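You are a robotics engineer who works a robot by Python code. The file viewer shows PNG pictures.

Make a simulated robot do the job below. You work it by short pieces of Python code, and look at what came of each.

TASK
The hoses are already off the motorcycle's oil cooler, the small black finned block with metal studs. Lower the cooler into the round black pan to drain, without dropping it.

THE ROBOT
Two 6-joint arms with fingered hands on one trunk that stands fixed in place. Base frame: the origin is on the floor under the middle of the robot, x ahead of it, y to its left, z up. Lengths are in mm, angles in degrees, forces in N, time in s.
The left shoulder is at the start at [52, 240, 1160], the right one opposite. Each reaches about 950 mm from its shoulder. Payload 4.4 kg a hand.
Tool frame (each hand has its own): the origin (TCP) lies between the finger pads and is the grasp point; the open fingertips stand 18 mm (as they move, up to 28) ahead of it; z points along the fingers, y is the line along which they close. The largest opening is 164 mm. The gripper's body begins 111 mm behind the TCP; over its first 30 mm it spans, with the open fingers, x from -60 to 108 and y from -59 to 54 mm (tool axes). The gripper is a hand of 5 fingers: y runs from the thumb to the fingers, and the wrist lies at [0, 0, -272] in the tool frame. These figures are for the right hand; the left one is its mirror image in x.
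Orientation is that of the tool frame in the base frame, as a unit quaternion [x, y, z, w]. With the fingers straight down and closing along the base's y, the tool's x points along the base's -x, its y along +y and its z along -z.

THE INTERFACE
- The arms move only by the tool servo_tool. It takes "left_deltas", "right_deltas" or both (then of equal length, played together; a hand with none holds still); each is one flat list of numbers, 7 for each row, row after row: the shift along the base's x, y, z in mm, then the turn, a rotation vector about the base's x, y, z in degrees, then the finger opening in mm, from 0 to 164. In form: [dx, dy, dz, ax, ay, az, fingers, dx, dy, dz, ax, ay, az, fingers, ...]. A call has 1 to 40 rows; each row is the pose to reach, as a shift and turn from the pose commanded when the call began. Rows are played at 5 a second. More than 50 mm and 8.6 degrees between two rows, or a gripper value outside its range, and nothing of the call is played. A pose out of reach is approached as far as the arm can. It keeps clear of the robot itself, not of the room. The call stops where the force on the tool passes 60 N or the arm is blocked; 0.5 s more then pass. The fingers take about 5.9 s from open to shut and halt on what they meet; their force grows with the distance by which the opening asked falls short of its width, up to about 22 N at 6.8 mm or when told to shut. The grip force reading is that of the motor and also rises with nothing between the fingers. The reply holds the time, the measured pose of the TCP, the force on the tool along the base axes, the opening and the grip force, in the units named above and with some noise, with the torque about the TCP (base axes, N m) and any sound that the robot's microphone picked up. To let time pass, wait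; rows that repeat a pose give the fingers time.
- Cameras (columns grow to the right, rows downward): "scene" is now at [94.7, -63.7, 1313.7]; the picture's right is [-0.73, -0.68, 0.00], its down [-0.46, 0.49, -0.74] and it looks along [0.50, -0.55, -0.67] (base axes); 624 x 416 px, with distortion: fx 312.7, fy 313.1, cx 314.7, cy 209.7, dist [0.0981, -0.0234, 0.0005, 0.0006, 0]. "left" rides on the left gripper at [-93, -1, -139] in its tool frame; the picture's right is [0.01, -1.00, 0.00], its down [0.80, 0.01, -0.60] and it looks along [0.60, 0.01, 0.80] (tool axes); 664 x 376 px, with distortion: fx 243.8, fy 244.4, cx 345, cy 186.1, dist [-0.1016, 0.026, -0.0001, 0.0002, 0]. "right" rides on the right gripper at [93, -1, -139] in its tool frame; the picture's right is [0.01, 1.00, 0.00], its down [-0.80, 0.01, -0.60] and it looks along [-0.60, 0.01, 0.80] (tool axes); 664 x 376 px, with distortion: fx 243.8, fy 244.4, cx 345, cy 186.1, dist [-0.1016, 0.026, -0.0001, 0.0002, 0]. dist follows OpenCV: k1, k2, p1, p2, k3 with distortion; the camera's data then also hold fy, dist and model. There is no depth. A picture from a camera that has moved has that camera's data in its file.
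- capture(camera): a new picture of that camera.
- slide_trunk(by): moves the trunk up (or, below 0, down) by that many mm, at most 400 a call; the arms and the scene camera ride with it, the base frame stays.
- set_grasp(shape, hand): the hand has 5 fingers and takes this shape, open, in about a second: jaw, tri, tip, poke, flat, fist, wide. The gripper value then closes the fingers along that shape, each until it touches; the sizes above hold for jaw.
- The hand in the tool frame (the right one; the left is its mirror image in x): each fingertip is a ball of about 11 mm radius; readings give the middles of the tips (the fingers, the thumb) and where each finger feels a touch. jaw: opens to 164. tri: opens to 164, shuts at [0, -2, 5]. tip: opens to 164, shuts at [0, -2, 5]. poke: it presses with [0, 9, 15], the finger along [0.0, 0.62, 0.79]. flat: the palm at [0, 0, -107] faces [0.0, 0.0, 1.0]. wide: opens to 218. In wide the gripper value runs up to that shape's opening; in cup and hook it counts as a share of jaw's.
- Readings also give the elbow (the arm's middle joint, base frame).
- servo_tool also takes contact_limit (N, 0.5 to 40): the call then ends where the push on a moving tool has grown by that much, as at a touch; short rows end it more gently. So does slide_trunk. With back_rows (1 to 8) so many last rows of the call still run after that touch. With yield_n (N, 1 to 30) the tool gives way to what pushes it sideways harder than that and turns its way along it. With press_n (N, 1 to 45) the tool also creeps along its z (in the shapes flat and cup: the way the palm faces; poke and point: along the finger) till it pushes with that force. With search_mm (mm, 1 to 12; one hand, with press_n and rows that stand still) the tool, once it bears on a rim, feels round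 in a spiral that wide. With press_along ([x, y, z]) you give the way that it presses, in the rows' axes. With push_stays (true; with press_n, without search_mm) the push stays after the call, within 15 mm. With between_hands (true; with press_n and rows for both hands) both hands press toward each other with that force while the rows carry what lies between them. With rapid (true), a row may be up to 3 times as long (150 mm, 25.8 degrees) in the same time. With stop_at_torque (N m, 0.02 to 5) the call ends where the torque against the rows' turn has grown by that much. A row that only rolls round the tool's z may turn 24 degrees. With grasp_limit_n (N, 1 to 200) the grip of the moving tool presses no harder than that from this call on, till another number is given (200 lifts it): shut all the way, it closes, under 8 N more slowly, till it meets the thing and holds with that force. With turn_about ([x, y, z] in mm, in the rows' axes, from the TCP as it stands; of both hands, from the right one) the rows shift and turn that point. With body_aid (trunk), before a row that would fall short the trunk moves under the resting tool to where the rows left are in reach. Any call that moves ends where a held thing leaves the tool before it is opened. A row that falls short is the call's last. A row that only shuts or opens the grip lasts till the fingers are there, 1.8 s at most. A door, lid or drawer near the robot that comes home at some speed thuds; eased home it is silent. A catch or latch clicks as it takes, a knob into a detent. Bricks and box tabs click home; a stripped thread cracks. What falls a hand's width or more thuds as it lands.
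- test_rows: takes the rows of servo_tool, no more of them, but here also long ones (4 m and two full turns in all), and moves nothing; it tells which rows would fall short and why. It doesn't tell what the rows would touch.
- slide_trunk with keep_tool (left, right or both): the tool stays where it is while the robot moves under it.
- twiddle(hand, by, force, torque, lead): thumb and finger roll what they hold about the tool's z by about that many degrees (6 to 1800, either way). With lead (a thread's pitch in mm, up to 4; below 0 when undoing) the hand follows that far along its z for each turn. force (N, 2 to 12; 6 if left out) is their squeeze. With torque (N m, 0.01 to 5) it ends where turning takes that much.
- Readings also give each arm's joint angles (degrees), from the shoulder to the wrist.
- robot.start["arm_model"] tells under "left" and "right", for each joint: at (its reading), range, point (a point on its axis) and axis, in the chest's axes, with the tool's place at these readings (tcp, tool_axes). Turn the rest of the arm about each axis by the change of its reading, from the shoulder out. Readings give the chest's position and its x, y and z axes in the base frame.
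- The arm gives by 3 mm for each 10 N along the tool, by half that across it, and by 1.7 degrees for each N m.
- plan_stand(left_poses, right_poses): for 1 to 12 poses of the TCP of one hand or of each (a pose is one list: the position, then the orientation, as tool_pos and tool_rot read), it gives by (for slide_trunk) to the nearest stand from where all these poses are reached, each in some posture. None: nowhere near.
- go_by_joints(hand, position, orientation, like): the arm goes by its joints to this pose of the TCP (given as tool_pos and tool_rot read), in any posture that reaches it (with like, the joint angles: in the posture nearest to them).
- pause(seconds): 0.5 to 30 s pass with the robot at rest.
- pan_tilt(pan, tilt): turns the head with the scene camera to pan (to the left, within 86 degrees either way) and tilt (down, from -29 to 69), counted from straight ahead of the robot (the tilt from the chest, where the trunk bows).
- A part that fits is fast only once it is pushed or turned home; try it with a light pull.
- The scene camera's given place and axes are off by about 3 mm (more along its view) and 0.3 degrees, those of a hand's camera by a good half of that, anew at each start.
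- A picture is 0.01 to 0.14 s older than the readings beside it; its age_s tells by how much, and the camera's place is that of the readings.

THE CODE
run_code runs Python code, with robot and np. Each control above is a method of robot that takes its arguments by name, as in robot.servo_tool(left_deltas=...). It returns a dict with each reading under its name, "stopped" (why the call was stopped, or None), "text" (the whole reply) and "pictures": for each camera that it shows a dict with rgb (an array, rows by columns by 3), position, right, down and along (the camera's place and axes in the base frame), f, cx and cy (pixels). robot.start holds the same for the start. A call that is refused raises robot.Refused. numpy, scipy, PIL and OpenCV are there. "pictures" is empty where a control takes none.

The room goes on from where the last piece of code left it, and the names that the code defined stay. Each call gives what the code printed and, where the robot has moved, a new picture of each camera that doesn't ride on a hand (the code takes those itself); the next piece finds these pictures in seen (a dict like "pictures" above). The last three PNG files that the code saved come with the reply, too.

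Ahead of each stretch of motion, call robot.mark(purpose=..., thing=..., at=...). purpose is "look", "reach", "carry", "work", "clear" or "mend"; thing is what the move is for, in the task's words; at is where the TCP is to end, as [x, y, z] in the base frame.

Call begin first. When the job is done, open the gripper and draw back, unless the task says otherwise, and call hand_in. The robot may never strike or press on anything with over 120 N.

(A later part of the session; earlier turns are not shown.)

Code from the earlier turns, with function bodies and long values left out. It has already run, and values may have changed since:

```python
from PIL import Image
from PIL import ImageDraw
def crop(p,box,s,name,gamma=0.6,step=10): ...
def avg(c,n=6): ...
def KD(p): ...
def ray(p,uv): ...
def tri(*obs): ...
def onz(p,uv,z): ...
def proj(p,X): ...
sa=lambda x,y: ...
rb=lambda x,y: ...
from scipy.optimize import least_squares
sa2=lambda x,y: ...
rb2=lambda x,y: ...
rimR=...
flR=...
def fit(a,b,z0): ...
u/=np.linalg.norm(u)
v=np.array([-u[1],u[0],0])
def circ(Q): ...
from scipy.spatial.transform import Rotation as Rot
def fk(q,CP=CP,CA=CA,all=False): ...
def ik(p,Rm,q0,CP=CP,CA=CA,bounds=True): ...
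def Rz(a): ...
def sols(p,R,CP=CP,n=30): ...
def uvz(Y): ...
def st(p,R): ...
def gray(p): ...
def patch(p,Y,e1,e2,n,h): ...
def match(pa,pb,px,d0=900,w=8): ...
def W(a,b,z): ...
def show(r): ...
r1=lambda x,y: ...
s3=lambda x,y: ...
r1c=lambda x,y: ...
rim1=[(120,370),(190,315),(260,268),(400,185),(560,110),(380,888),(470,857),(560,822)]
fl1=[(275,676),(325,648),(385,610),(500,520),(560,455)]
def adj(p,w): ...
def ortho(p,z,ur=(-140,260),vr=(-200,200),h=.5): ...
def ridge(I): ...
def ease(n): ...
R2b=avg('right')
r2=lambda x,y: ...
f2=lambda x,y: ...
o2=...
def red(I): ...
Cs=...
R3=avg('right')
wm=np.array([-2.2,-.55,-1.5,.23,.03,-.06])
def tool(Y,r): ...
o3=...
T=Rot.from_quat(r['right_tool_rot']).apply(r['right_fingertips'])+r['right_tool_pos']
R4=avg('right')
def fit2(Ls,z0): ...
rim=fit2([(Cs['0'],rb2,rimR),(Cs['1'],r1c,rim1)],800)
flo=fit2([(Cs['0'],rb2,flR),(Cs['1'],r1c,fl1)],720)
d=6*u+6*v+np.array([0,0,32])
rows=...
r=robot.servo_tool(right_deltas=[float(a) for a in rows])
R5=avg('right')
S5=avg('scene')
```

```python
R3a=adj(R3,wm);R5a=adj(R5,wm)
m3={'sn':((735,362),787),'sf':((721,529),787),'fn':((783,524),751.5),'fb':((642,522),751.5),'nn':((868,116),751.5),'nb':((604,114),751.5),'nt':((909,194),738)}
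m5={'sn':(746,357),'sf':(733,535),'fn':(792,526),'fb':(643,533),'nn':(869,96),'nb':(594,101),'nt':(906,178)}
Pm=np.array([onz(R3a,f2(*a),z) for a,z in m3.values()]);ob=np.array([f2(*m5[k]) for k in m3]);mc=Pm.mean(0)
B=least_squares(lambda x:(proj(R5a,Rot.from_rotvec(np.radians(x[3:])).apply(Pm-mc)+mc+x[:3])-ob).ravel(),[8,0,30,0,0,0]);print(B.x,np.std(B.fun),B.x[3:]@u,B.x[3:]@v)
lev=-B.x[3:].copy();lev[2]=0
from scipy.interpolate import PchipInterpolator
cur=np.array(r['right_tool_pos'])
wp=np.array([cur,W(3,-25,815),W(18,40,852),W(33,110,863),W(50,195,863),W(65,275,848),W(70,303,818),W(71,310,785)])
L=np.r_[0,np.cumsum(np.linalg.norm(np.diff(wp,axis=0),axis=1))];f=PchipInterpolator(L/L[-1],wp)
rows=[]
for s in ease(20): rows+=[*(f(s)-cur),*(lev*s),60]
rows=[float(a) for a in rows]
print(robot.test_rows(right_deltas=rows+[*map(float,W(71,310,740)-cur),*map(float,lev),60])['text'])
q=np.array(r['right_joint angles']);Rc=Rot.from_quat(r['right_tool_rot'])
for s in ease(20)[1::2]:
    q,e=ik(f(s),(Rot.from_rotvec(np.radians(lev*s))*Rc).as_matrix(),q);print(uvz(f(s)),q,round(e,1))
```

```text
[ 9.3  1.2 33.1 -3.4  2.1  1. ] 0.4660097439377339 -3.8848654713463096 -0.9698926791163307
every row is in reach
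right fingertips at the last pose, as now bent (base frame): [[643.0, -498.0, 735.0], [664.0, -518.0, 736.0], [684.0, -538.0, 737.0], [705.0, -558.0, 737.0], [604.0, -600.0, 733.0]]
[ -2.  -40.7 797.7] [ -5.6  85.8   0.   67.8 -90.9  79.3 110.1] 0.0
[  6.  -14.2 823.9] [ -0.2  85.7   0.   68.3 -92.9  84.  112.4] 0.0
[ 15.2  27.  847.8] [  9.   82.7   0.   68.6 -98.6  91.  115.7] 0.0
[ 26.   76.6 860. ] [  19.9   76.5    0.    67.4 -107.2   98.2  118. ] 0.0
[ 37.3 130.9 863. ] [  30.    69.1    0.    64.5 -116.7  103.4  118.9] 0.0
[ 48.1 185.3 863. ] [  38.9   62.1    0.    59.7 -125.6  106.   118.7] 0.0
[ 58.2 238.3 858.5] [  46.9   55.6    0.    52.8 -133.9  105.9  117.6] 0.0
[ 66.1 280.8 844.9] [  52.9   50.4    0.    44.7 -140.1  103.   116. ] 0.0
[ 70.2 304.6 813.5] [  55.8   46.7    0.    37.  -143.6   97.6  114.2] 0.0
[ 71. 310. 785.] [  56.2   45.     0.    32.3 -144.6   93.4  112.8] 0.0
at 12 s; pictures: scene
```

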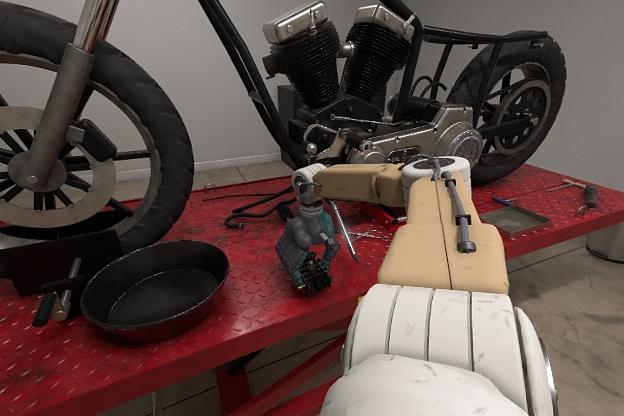

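```python
wp=np.array([cur,W(3,-25,815),W(18,40,852),W(33,110,863),W(50,195,863),W(65,275,852),W(71,308,830)])
L=np.r_[0,np.cumsum(np.linalg.norm(np.diff(wp,axis=0),axis=1))];f=PchipInterpolator(L/L[-1],wp)
rows=[]
t=np.arange(1,19)/18
for s in .25*t+.75*(3*t*t-2*t**3): rows+=[*(f(s)-cur),*(lev*s),60]
robot.mark(purpose='carry',thing='oil cooler into the round black pan',at=W(71,310,748).tolist())
r=robot.servo_tool(right_deltas=[float(a) for a in rows]);show(r);print(uvz(r['right_tool_pos']))
R6=avg('right');S6=avg('scene')
def ring(cv): 
    a=np.linspace(0,2*np.pi,60);return np.c_[cv[0]+cv[3]*np.cos(a),cv[1]+cv[3]*np.sin(a),0*a+cv[2]]
crop(R6,(0,0,664,376),2,'a.png',step=50)
im=Image.open('a.png');dr=ImageDraw.Draw(im)
for cv in(rim,flo):
    for a,b in proj(adj(R6,wm),ring(cv))*2+1: dr.ellipse([a-2,b-2,a+2,b+2],fill='lime')
im.save('a.png')
crop(S6,(30,100,290,360),4,'c.png',step=20)
```

```text
stopped: None
t: 16.1
right_tool_pos: [635.3, -568.4, 829.3]
right_tool_rot: [0.373, 0.927, 0.027, 0.019]
right_contact_force: [-0.8, -0.7, -5.0]
right_wrist_torque: [-0.07, 0.07, 0.03]
right_width: 75.7
right_grasp_force: 22.0
right_shape: tri
right_fingertips: [[43.1, 53.4, 7.4], [13.2, 52.6, 7.1], [-13.7, 53.0, 6.9], [-43.6, 53.6, 6.6], [0.0, -48.1, 3.1]]
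right_touch: [[48.2, 48.7, 5.5], [12.4, 42.8, 6.1], [-14.6, 46.4, 2.4], [-42.7, 43.9, 6.3], [-1.4, -40.0, -5.3]]
right_joint angles: [54.0, 48.1, 0.0, 43.9, -141.5, 101.5, 116.6]
right_elbow: [307.1, -459.5, 1053.2]
right joints allow a turn about the tool's z of: [50.0, -280.0]
trunk travel left (down, up): [-404.0, 338.0]
chest position: [24.0, -2.5, 1150.6]
chest axes: [[0.9981, 0.0001, -0.0624], [0.0, 1.0, 0.0026], [0.0624, -0.0026, 0.998]]
head pan, tilt: [-70.1, 27.1]
[ 70.9 307.5 829.3]
at 16 s; pictures: scene, a.png, c.png
```

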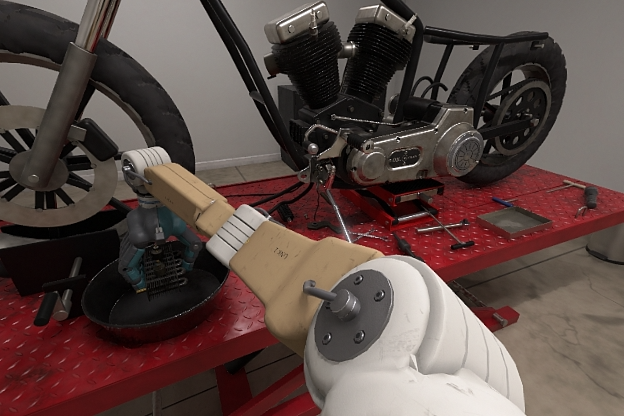

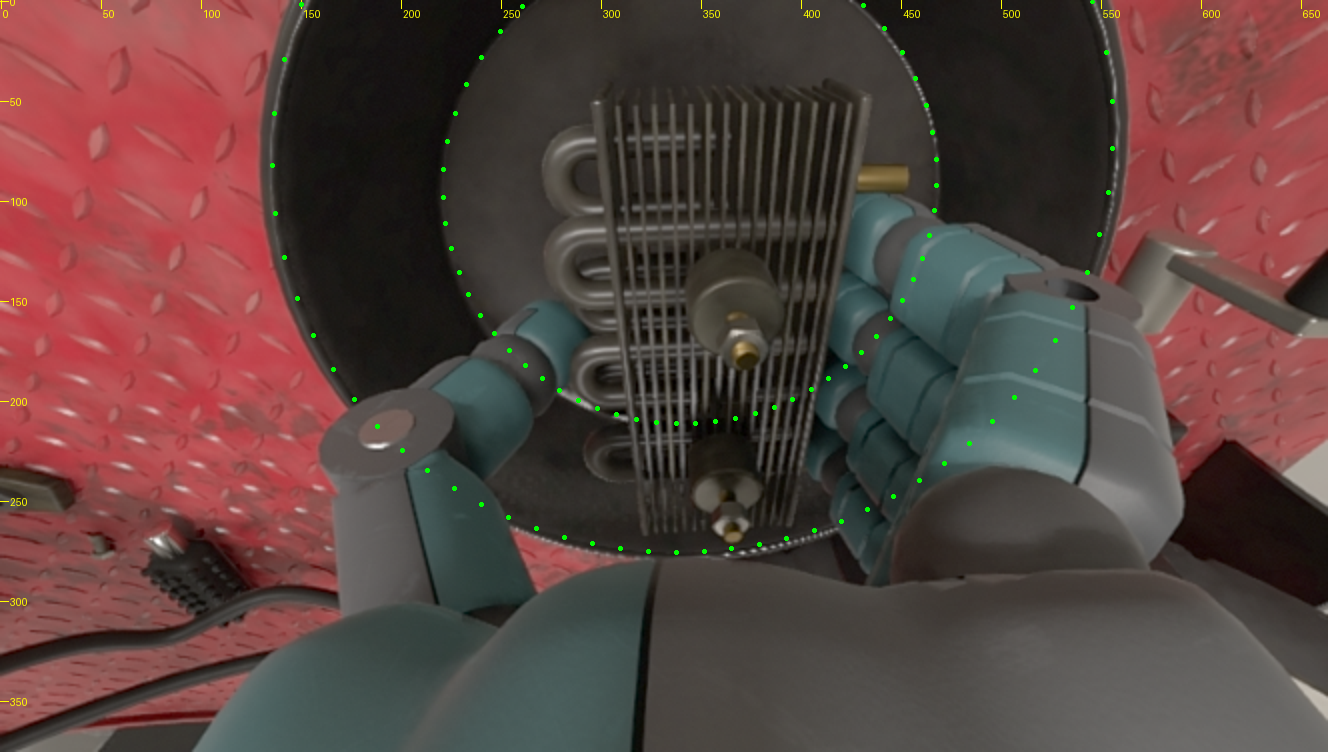

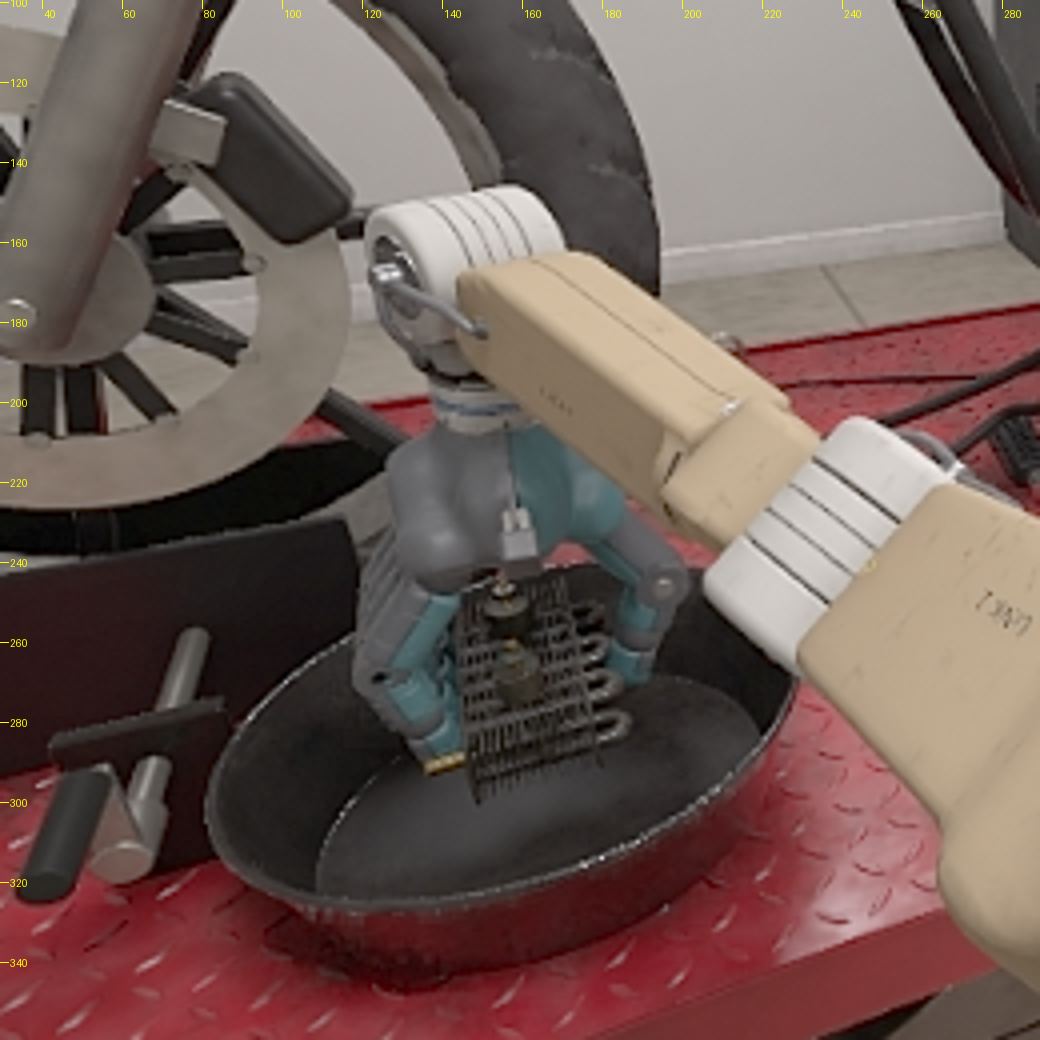

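```python
zs=list(np.arange(4.9,74,4.9))+[77,80]+list(np.arange(82,95,1.7))
rows=[]
for z in zs: rows+=[0,0,-float(z),0,0,0,60]
robot.mark(purpose='carry',thing='oil cooler into the round black pan',at=W(71,308,744).tolist())
r=robot.servo_tool(right_deltas=rows,contact_limit=5);show(r);print(uvz(r['right_tool_pos']))
R7=avg('right');S7=avg('scene')
crop(R7,(0,0,664,376),2,'a.png',step=50)
crop(S7,(30,150,290,360),4,'c.png',step=20)
```

```text
stopped: stopped in row 22 (right hand): the force on the tool changed by as much as was asked; the commanded pose now lies on the row's line, as far along as the tool got
t: 21.0
right_tool_pos: [634.7, -568.2, 746.9]
right_tool_rot: [0.374, 0.927, 0.026, 0.018]
right_contact_force: [0.9, 0.9, -4.7]
right_wrist_torque: [-0.09, 0.08, 0.02]
right_width: 75.7
right_grasp_force: 22.1
right_shape: tri
right_fingertips: [[43.1, 53.4, 7.4], [13.2, 52.6, 7.1], [-13.7, 53.0, 6.9], [-43.6, 53.6, 6.6], [0.0, -48.1, 3.1]]
right_touch: [[48.0, 49.5, 6.3], [12.4, 42.6, 6.1], [-14.1, 45.6, 3.2], [-43.1, 43.9, 5.9], [-1.5, -42.0, -4.3]]
right_joint angles: [51.4, 44.3, 0.0, 36.3, -143.5, 91.5, 113.7]
right_elbow: [310.6, -447.8, 1026.7]
right joints allow a turn about the tool's z of: [60.0, -280.0]
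trunk travel left (down, up): [-405.0, 337.0]
chest position: [23.8, -2.2, 1150.6]
chest axes: [[0.9981, 0.0002, -0.0622], [0.0, 1.0, 0.0024], [0.0622, -0.0024, 0.9981]]
head pan, tilt: [-70.1, 27.1]
stopped in row 22 (right hand): the force on the tool changed by as much as was asked; the commanded pose now lies on the row's line, as far along as the tool got
[ 70.3 307.2 746.9]
at 21 s; pictures: scene, a.png, c.png
```

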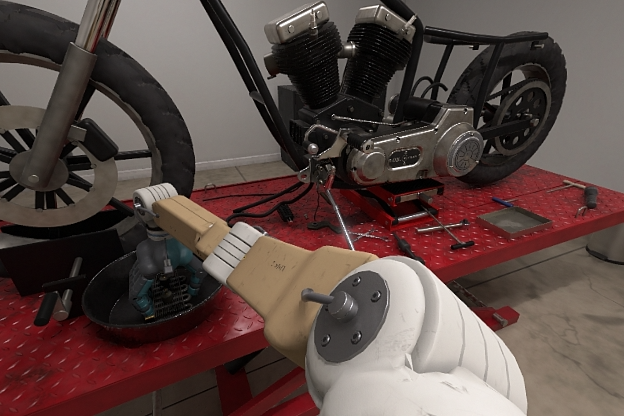

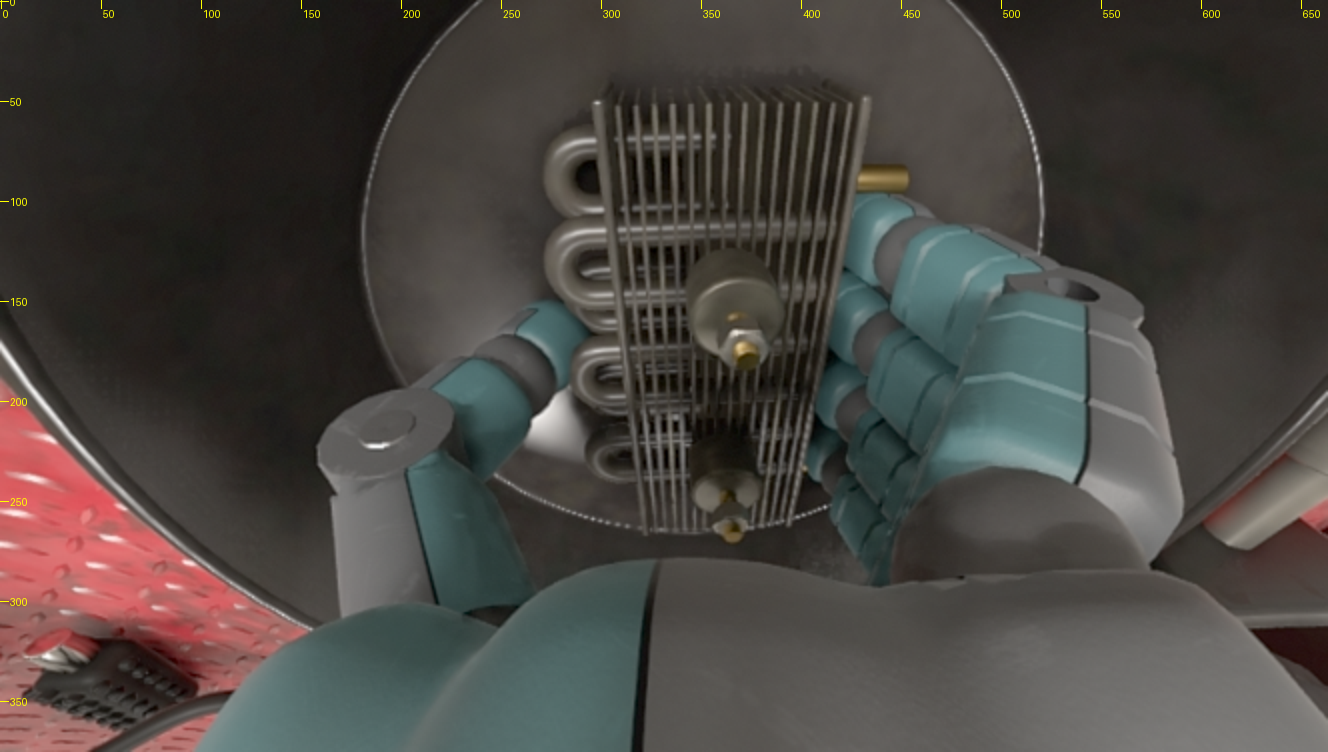

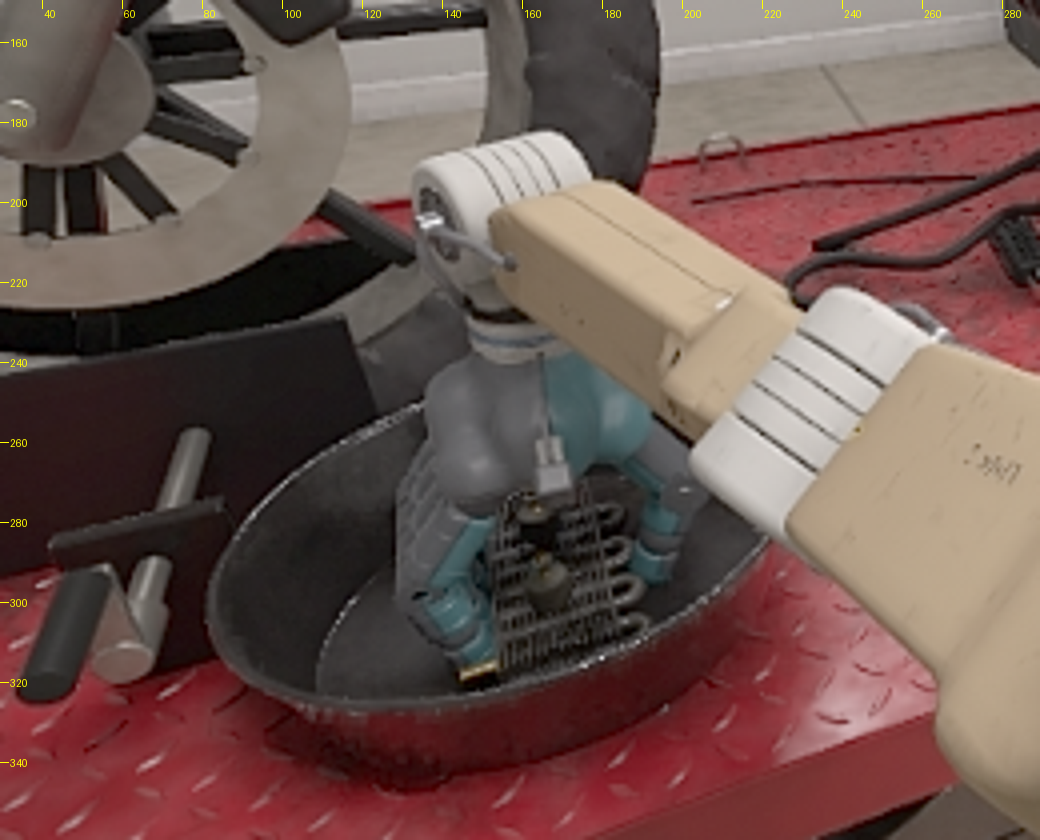

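```python
r=robot.servo_tool(right_deltas=[0,0,-1,0,0,0,60,0,0,-2,0,0,0,60]);print(r['stopped'],r['right_tool_pos'],r['right_contact_force'],r['right_wrist_torque'])
if r['right_contact_force'][2]>-2:
    robot.mark(purpose='clear',thing='oil cooler',at=W(10,300,900).tolist())
    r=robot.servo_tool(right_deltas=[0,0,0,0,0,0,122]);show(r)
R8=avg('right');S8=avg('scene')
crop(R8,(0,0,664,376),2,'a.png',step=50)
crop(S8,(30,150,290,360),4,'c.png',step=20)
```

```text
None [634.7, -568.3, 746.7] [0.1, -0.1, -1.4] [-0.11, 0.26, -0.01]
stopped: None
t: 23.4
right_tool_pos: [634.3, -568.3, 747.0]
right_tool_rot: [0.373, 0.927, 0.027, 0.02]
right_contact_force: [-0.6, -0.3, 1.0]
right_mean force: [0.4, 0.4, -1.23]
right_wrist_torque: [-0.05, 0.02, 0.02]
right_width: 124.1
right_grasp_force: 0.0
right_shape: tri
right_fingertips: [[42.7, 72.3, 6.9], [12.9, 72.7, 6.9], [-13.8, 73.7, 6.9], [-42.8, 73.2, 6.6], [-0.8, -77.3, 2.7]]
right_joint angles: [51.3, 44.3, 0.0, 36.4, -143.2, 91.3, 113.6]
right_elbow: [309.0, -447.2, 1028.1]
right joints allow a turn about the tool's z of: [60.0, -280.0]
trunk travel left (down, up): [-405.0, 337.0]
chest position: [24.2, -3.3, 1150.5]
chest axes: [[0.9981, 0.0001, -0.0616], [0.0, 1.0, 0.002], [0.0616, -0.002, 0.9981]]
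head pan, tilt: [-70.1, 27.1]
at 23 s; pictures: scene, a.png, c.png
```

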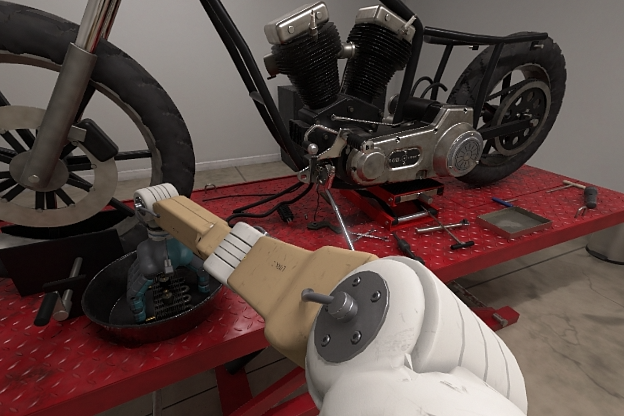

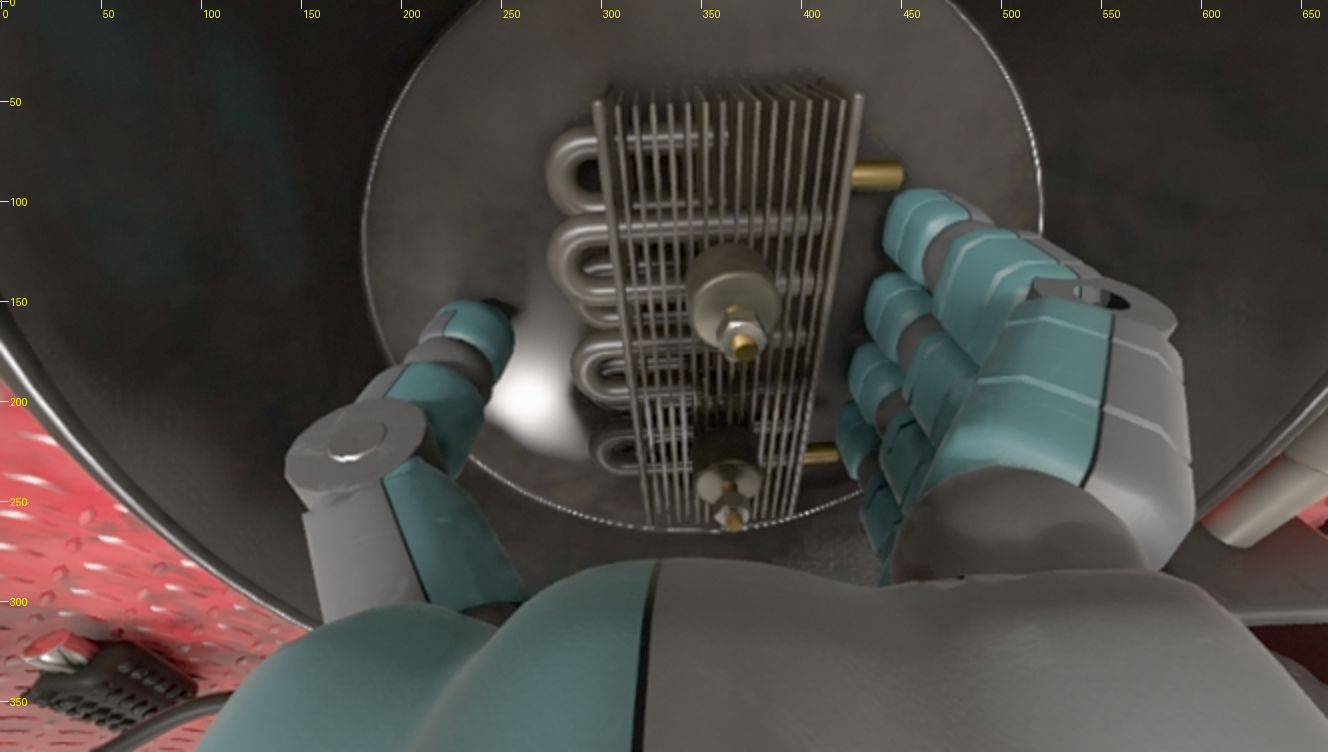

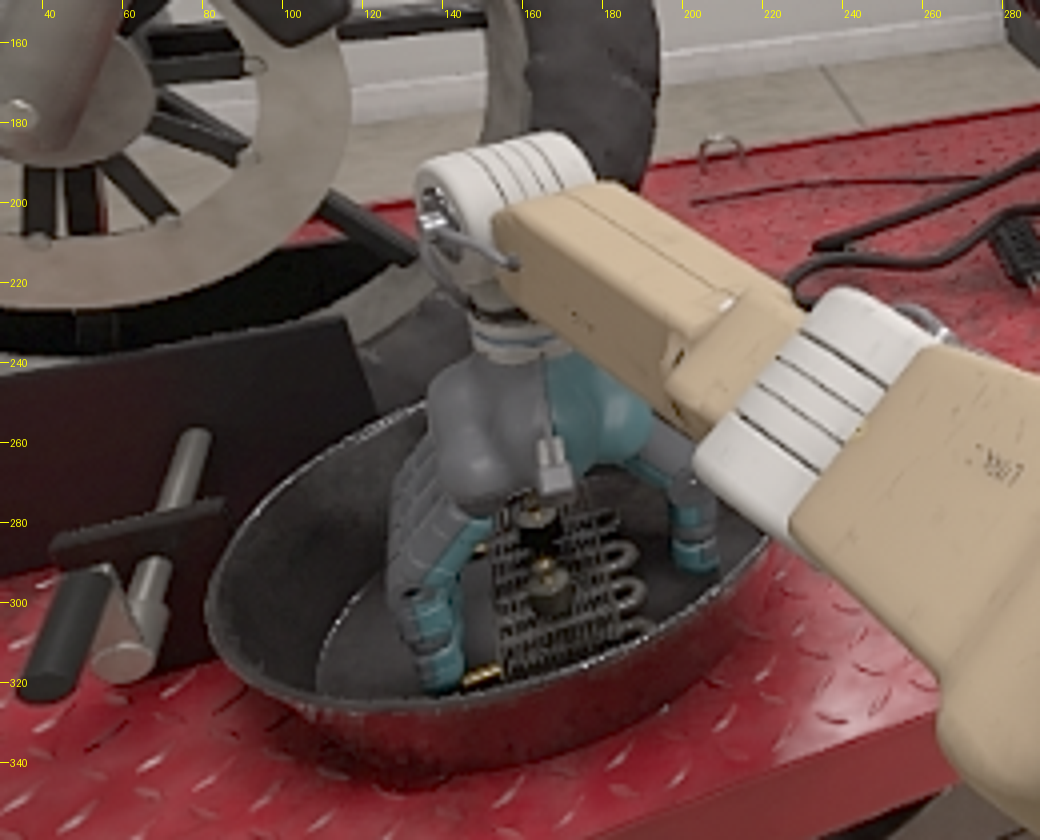

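```python
cur=np.array(r['right_tool_pos']);d=-15*u+np.array([0,0,180]);rows=[]
for s in ease(9):
    k=max(0,(s-.35)/.65);rows+=[d[0]*k,d[1]*k,d[2]*s,*(-v*8*k),122+40*k]
rows=[float(a) for a in rows]
tx=robot.test_rows(right_deltas=rows)['text'];print(tx)
if 'every row is in reach' in tx:
    robot.mark(purpose='clear',thing='oil cooler in the round black pan',at=(cur+d).tolist())
    r=robot.servo_tool(right_deltas=rows);show(r)
R9=avg('right');S9=avg('scene')
crop(R9,(0,0,664,376),2,'a.png',step=50)
crop(S9,(30,100,290,360),4,'c.png',step=20)
```

```text
every row is in reach
right fingertips at the last pose, as now bent (base frame): [[646.0, -475.0, 915.0], [666.0, -495.0, 920.0], [686.0, -514.0, 924.0], [707.0, -534.0, 929.0], [572.0, -613.0, 916.0]]
stopped: None
t: 25.8
right_tool_pos: [625.3, -557.8, 923.0]
right_tool_rot: [0.371, 0.925, -0.001, 0.084]
right_contact_force: [0.3, -0.1, 0.7]
right_wrist_torque: [0.01, 0.02, -0.03]
right_width: 161.7
right_grasp_force: 0.0
right_shape: tri
right_fingertips: [[42.7, 92.4, 6.5], [14.1, 93.3, 7.1], [-13.7, 92.7, 7.2], [-43.6, 93.0, 7.2], [-0.5, -95.9, 3.8]]
right_joint angles: [49.8, 53.7, 0.0, 66.6, -136.8, 110.0, 127.1]
right_elbow: [282.7, -489.0, 1057.6]
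right joints allow a turn about the tool's z of: [40.0, -290.0]
trunk travel left (down, up): [-405.0, 337.0]
chest position: [24.1, -3.5, 1150.5]
chest axes: [[0.9981, 0.0001, -0.0615], [0.0, 1.0, 0.0021], [0.0615, -0.0021, 0.9981]]
head pan, tilt: [-70.1, 27.1]
at 26 s; pictures: scene, a.png, c.png
```

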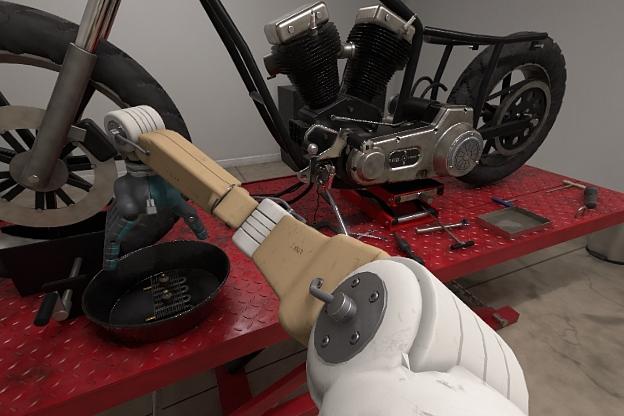

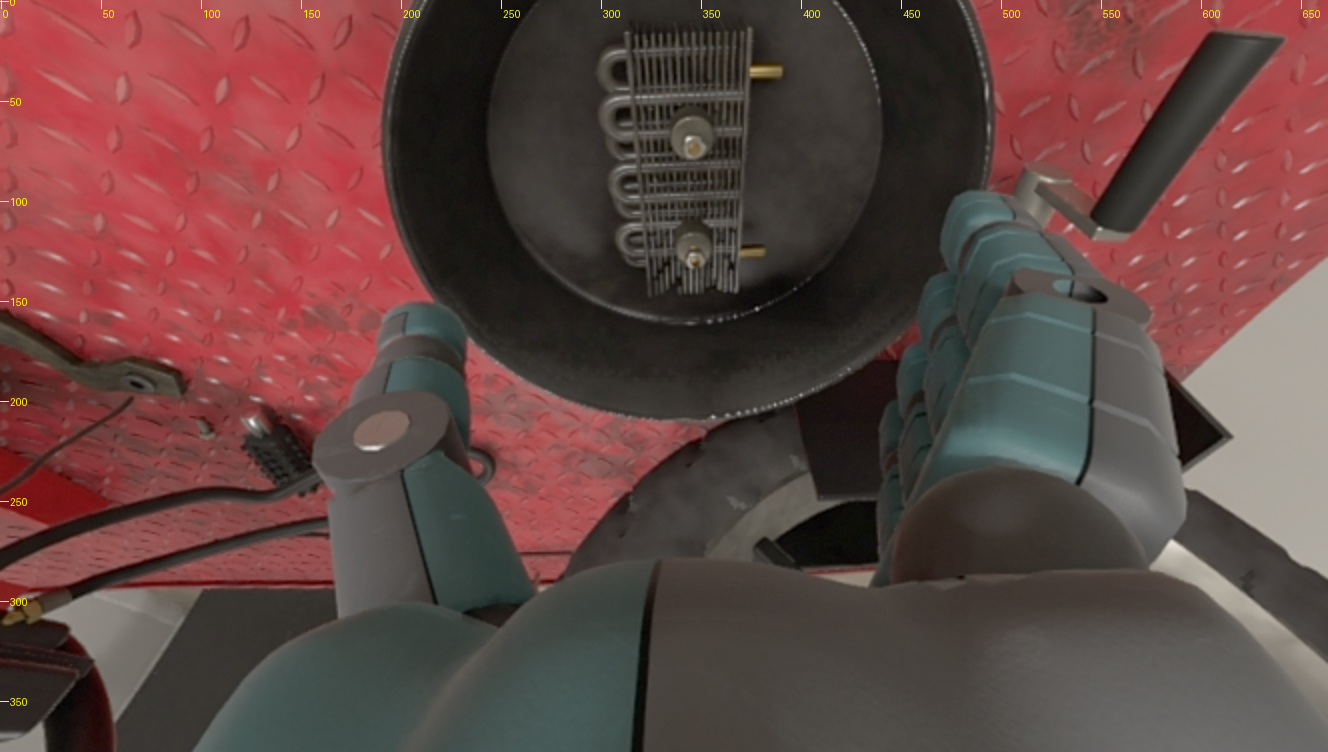

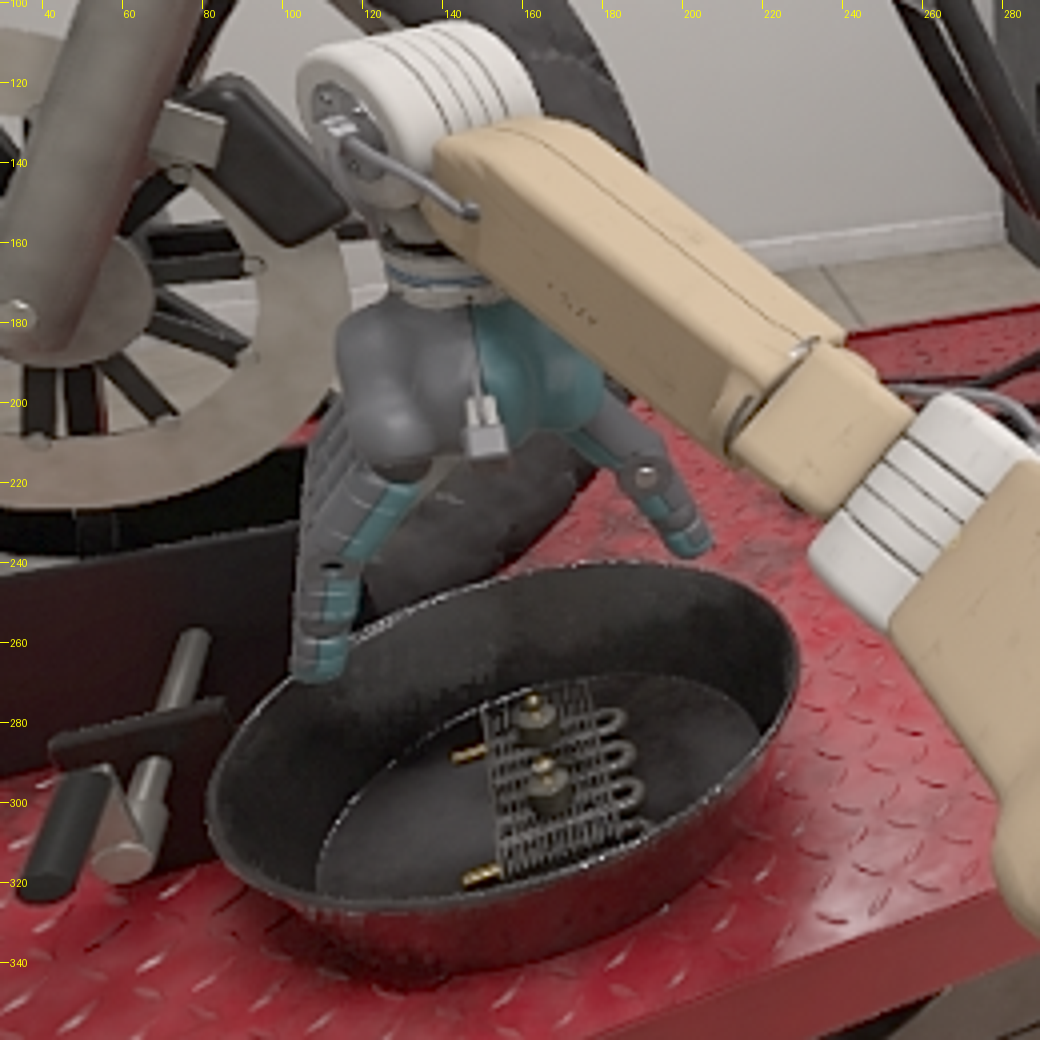

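Request:
hand_in()

```text
Handed in.
```

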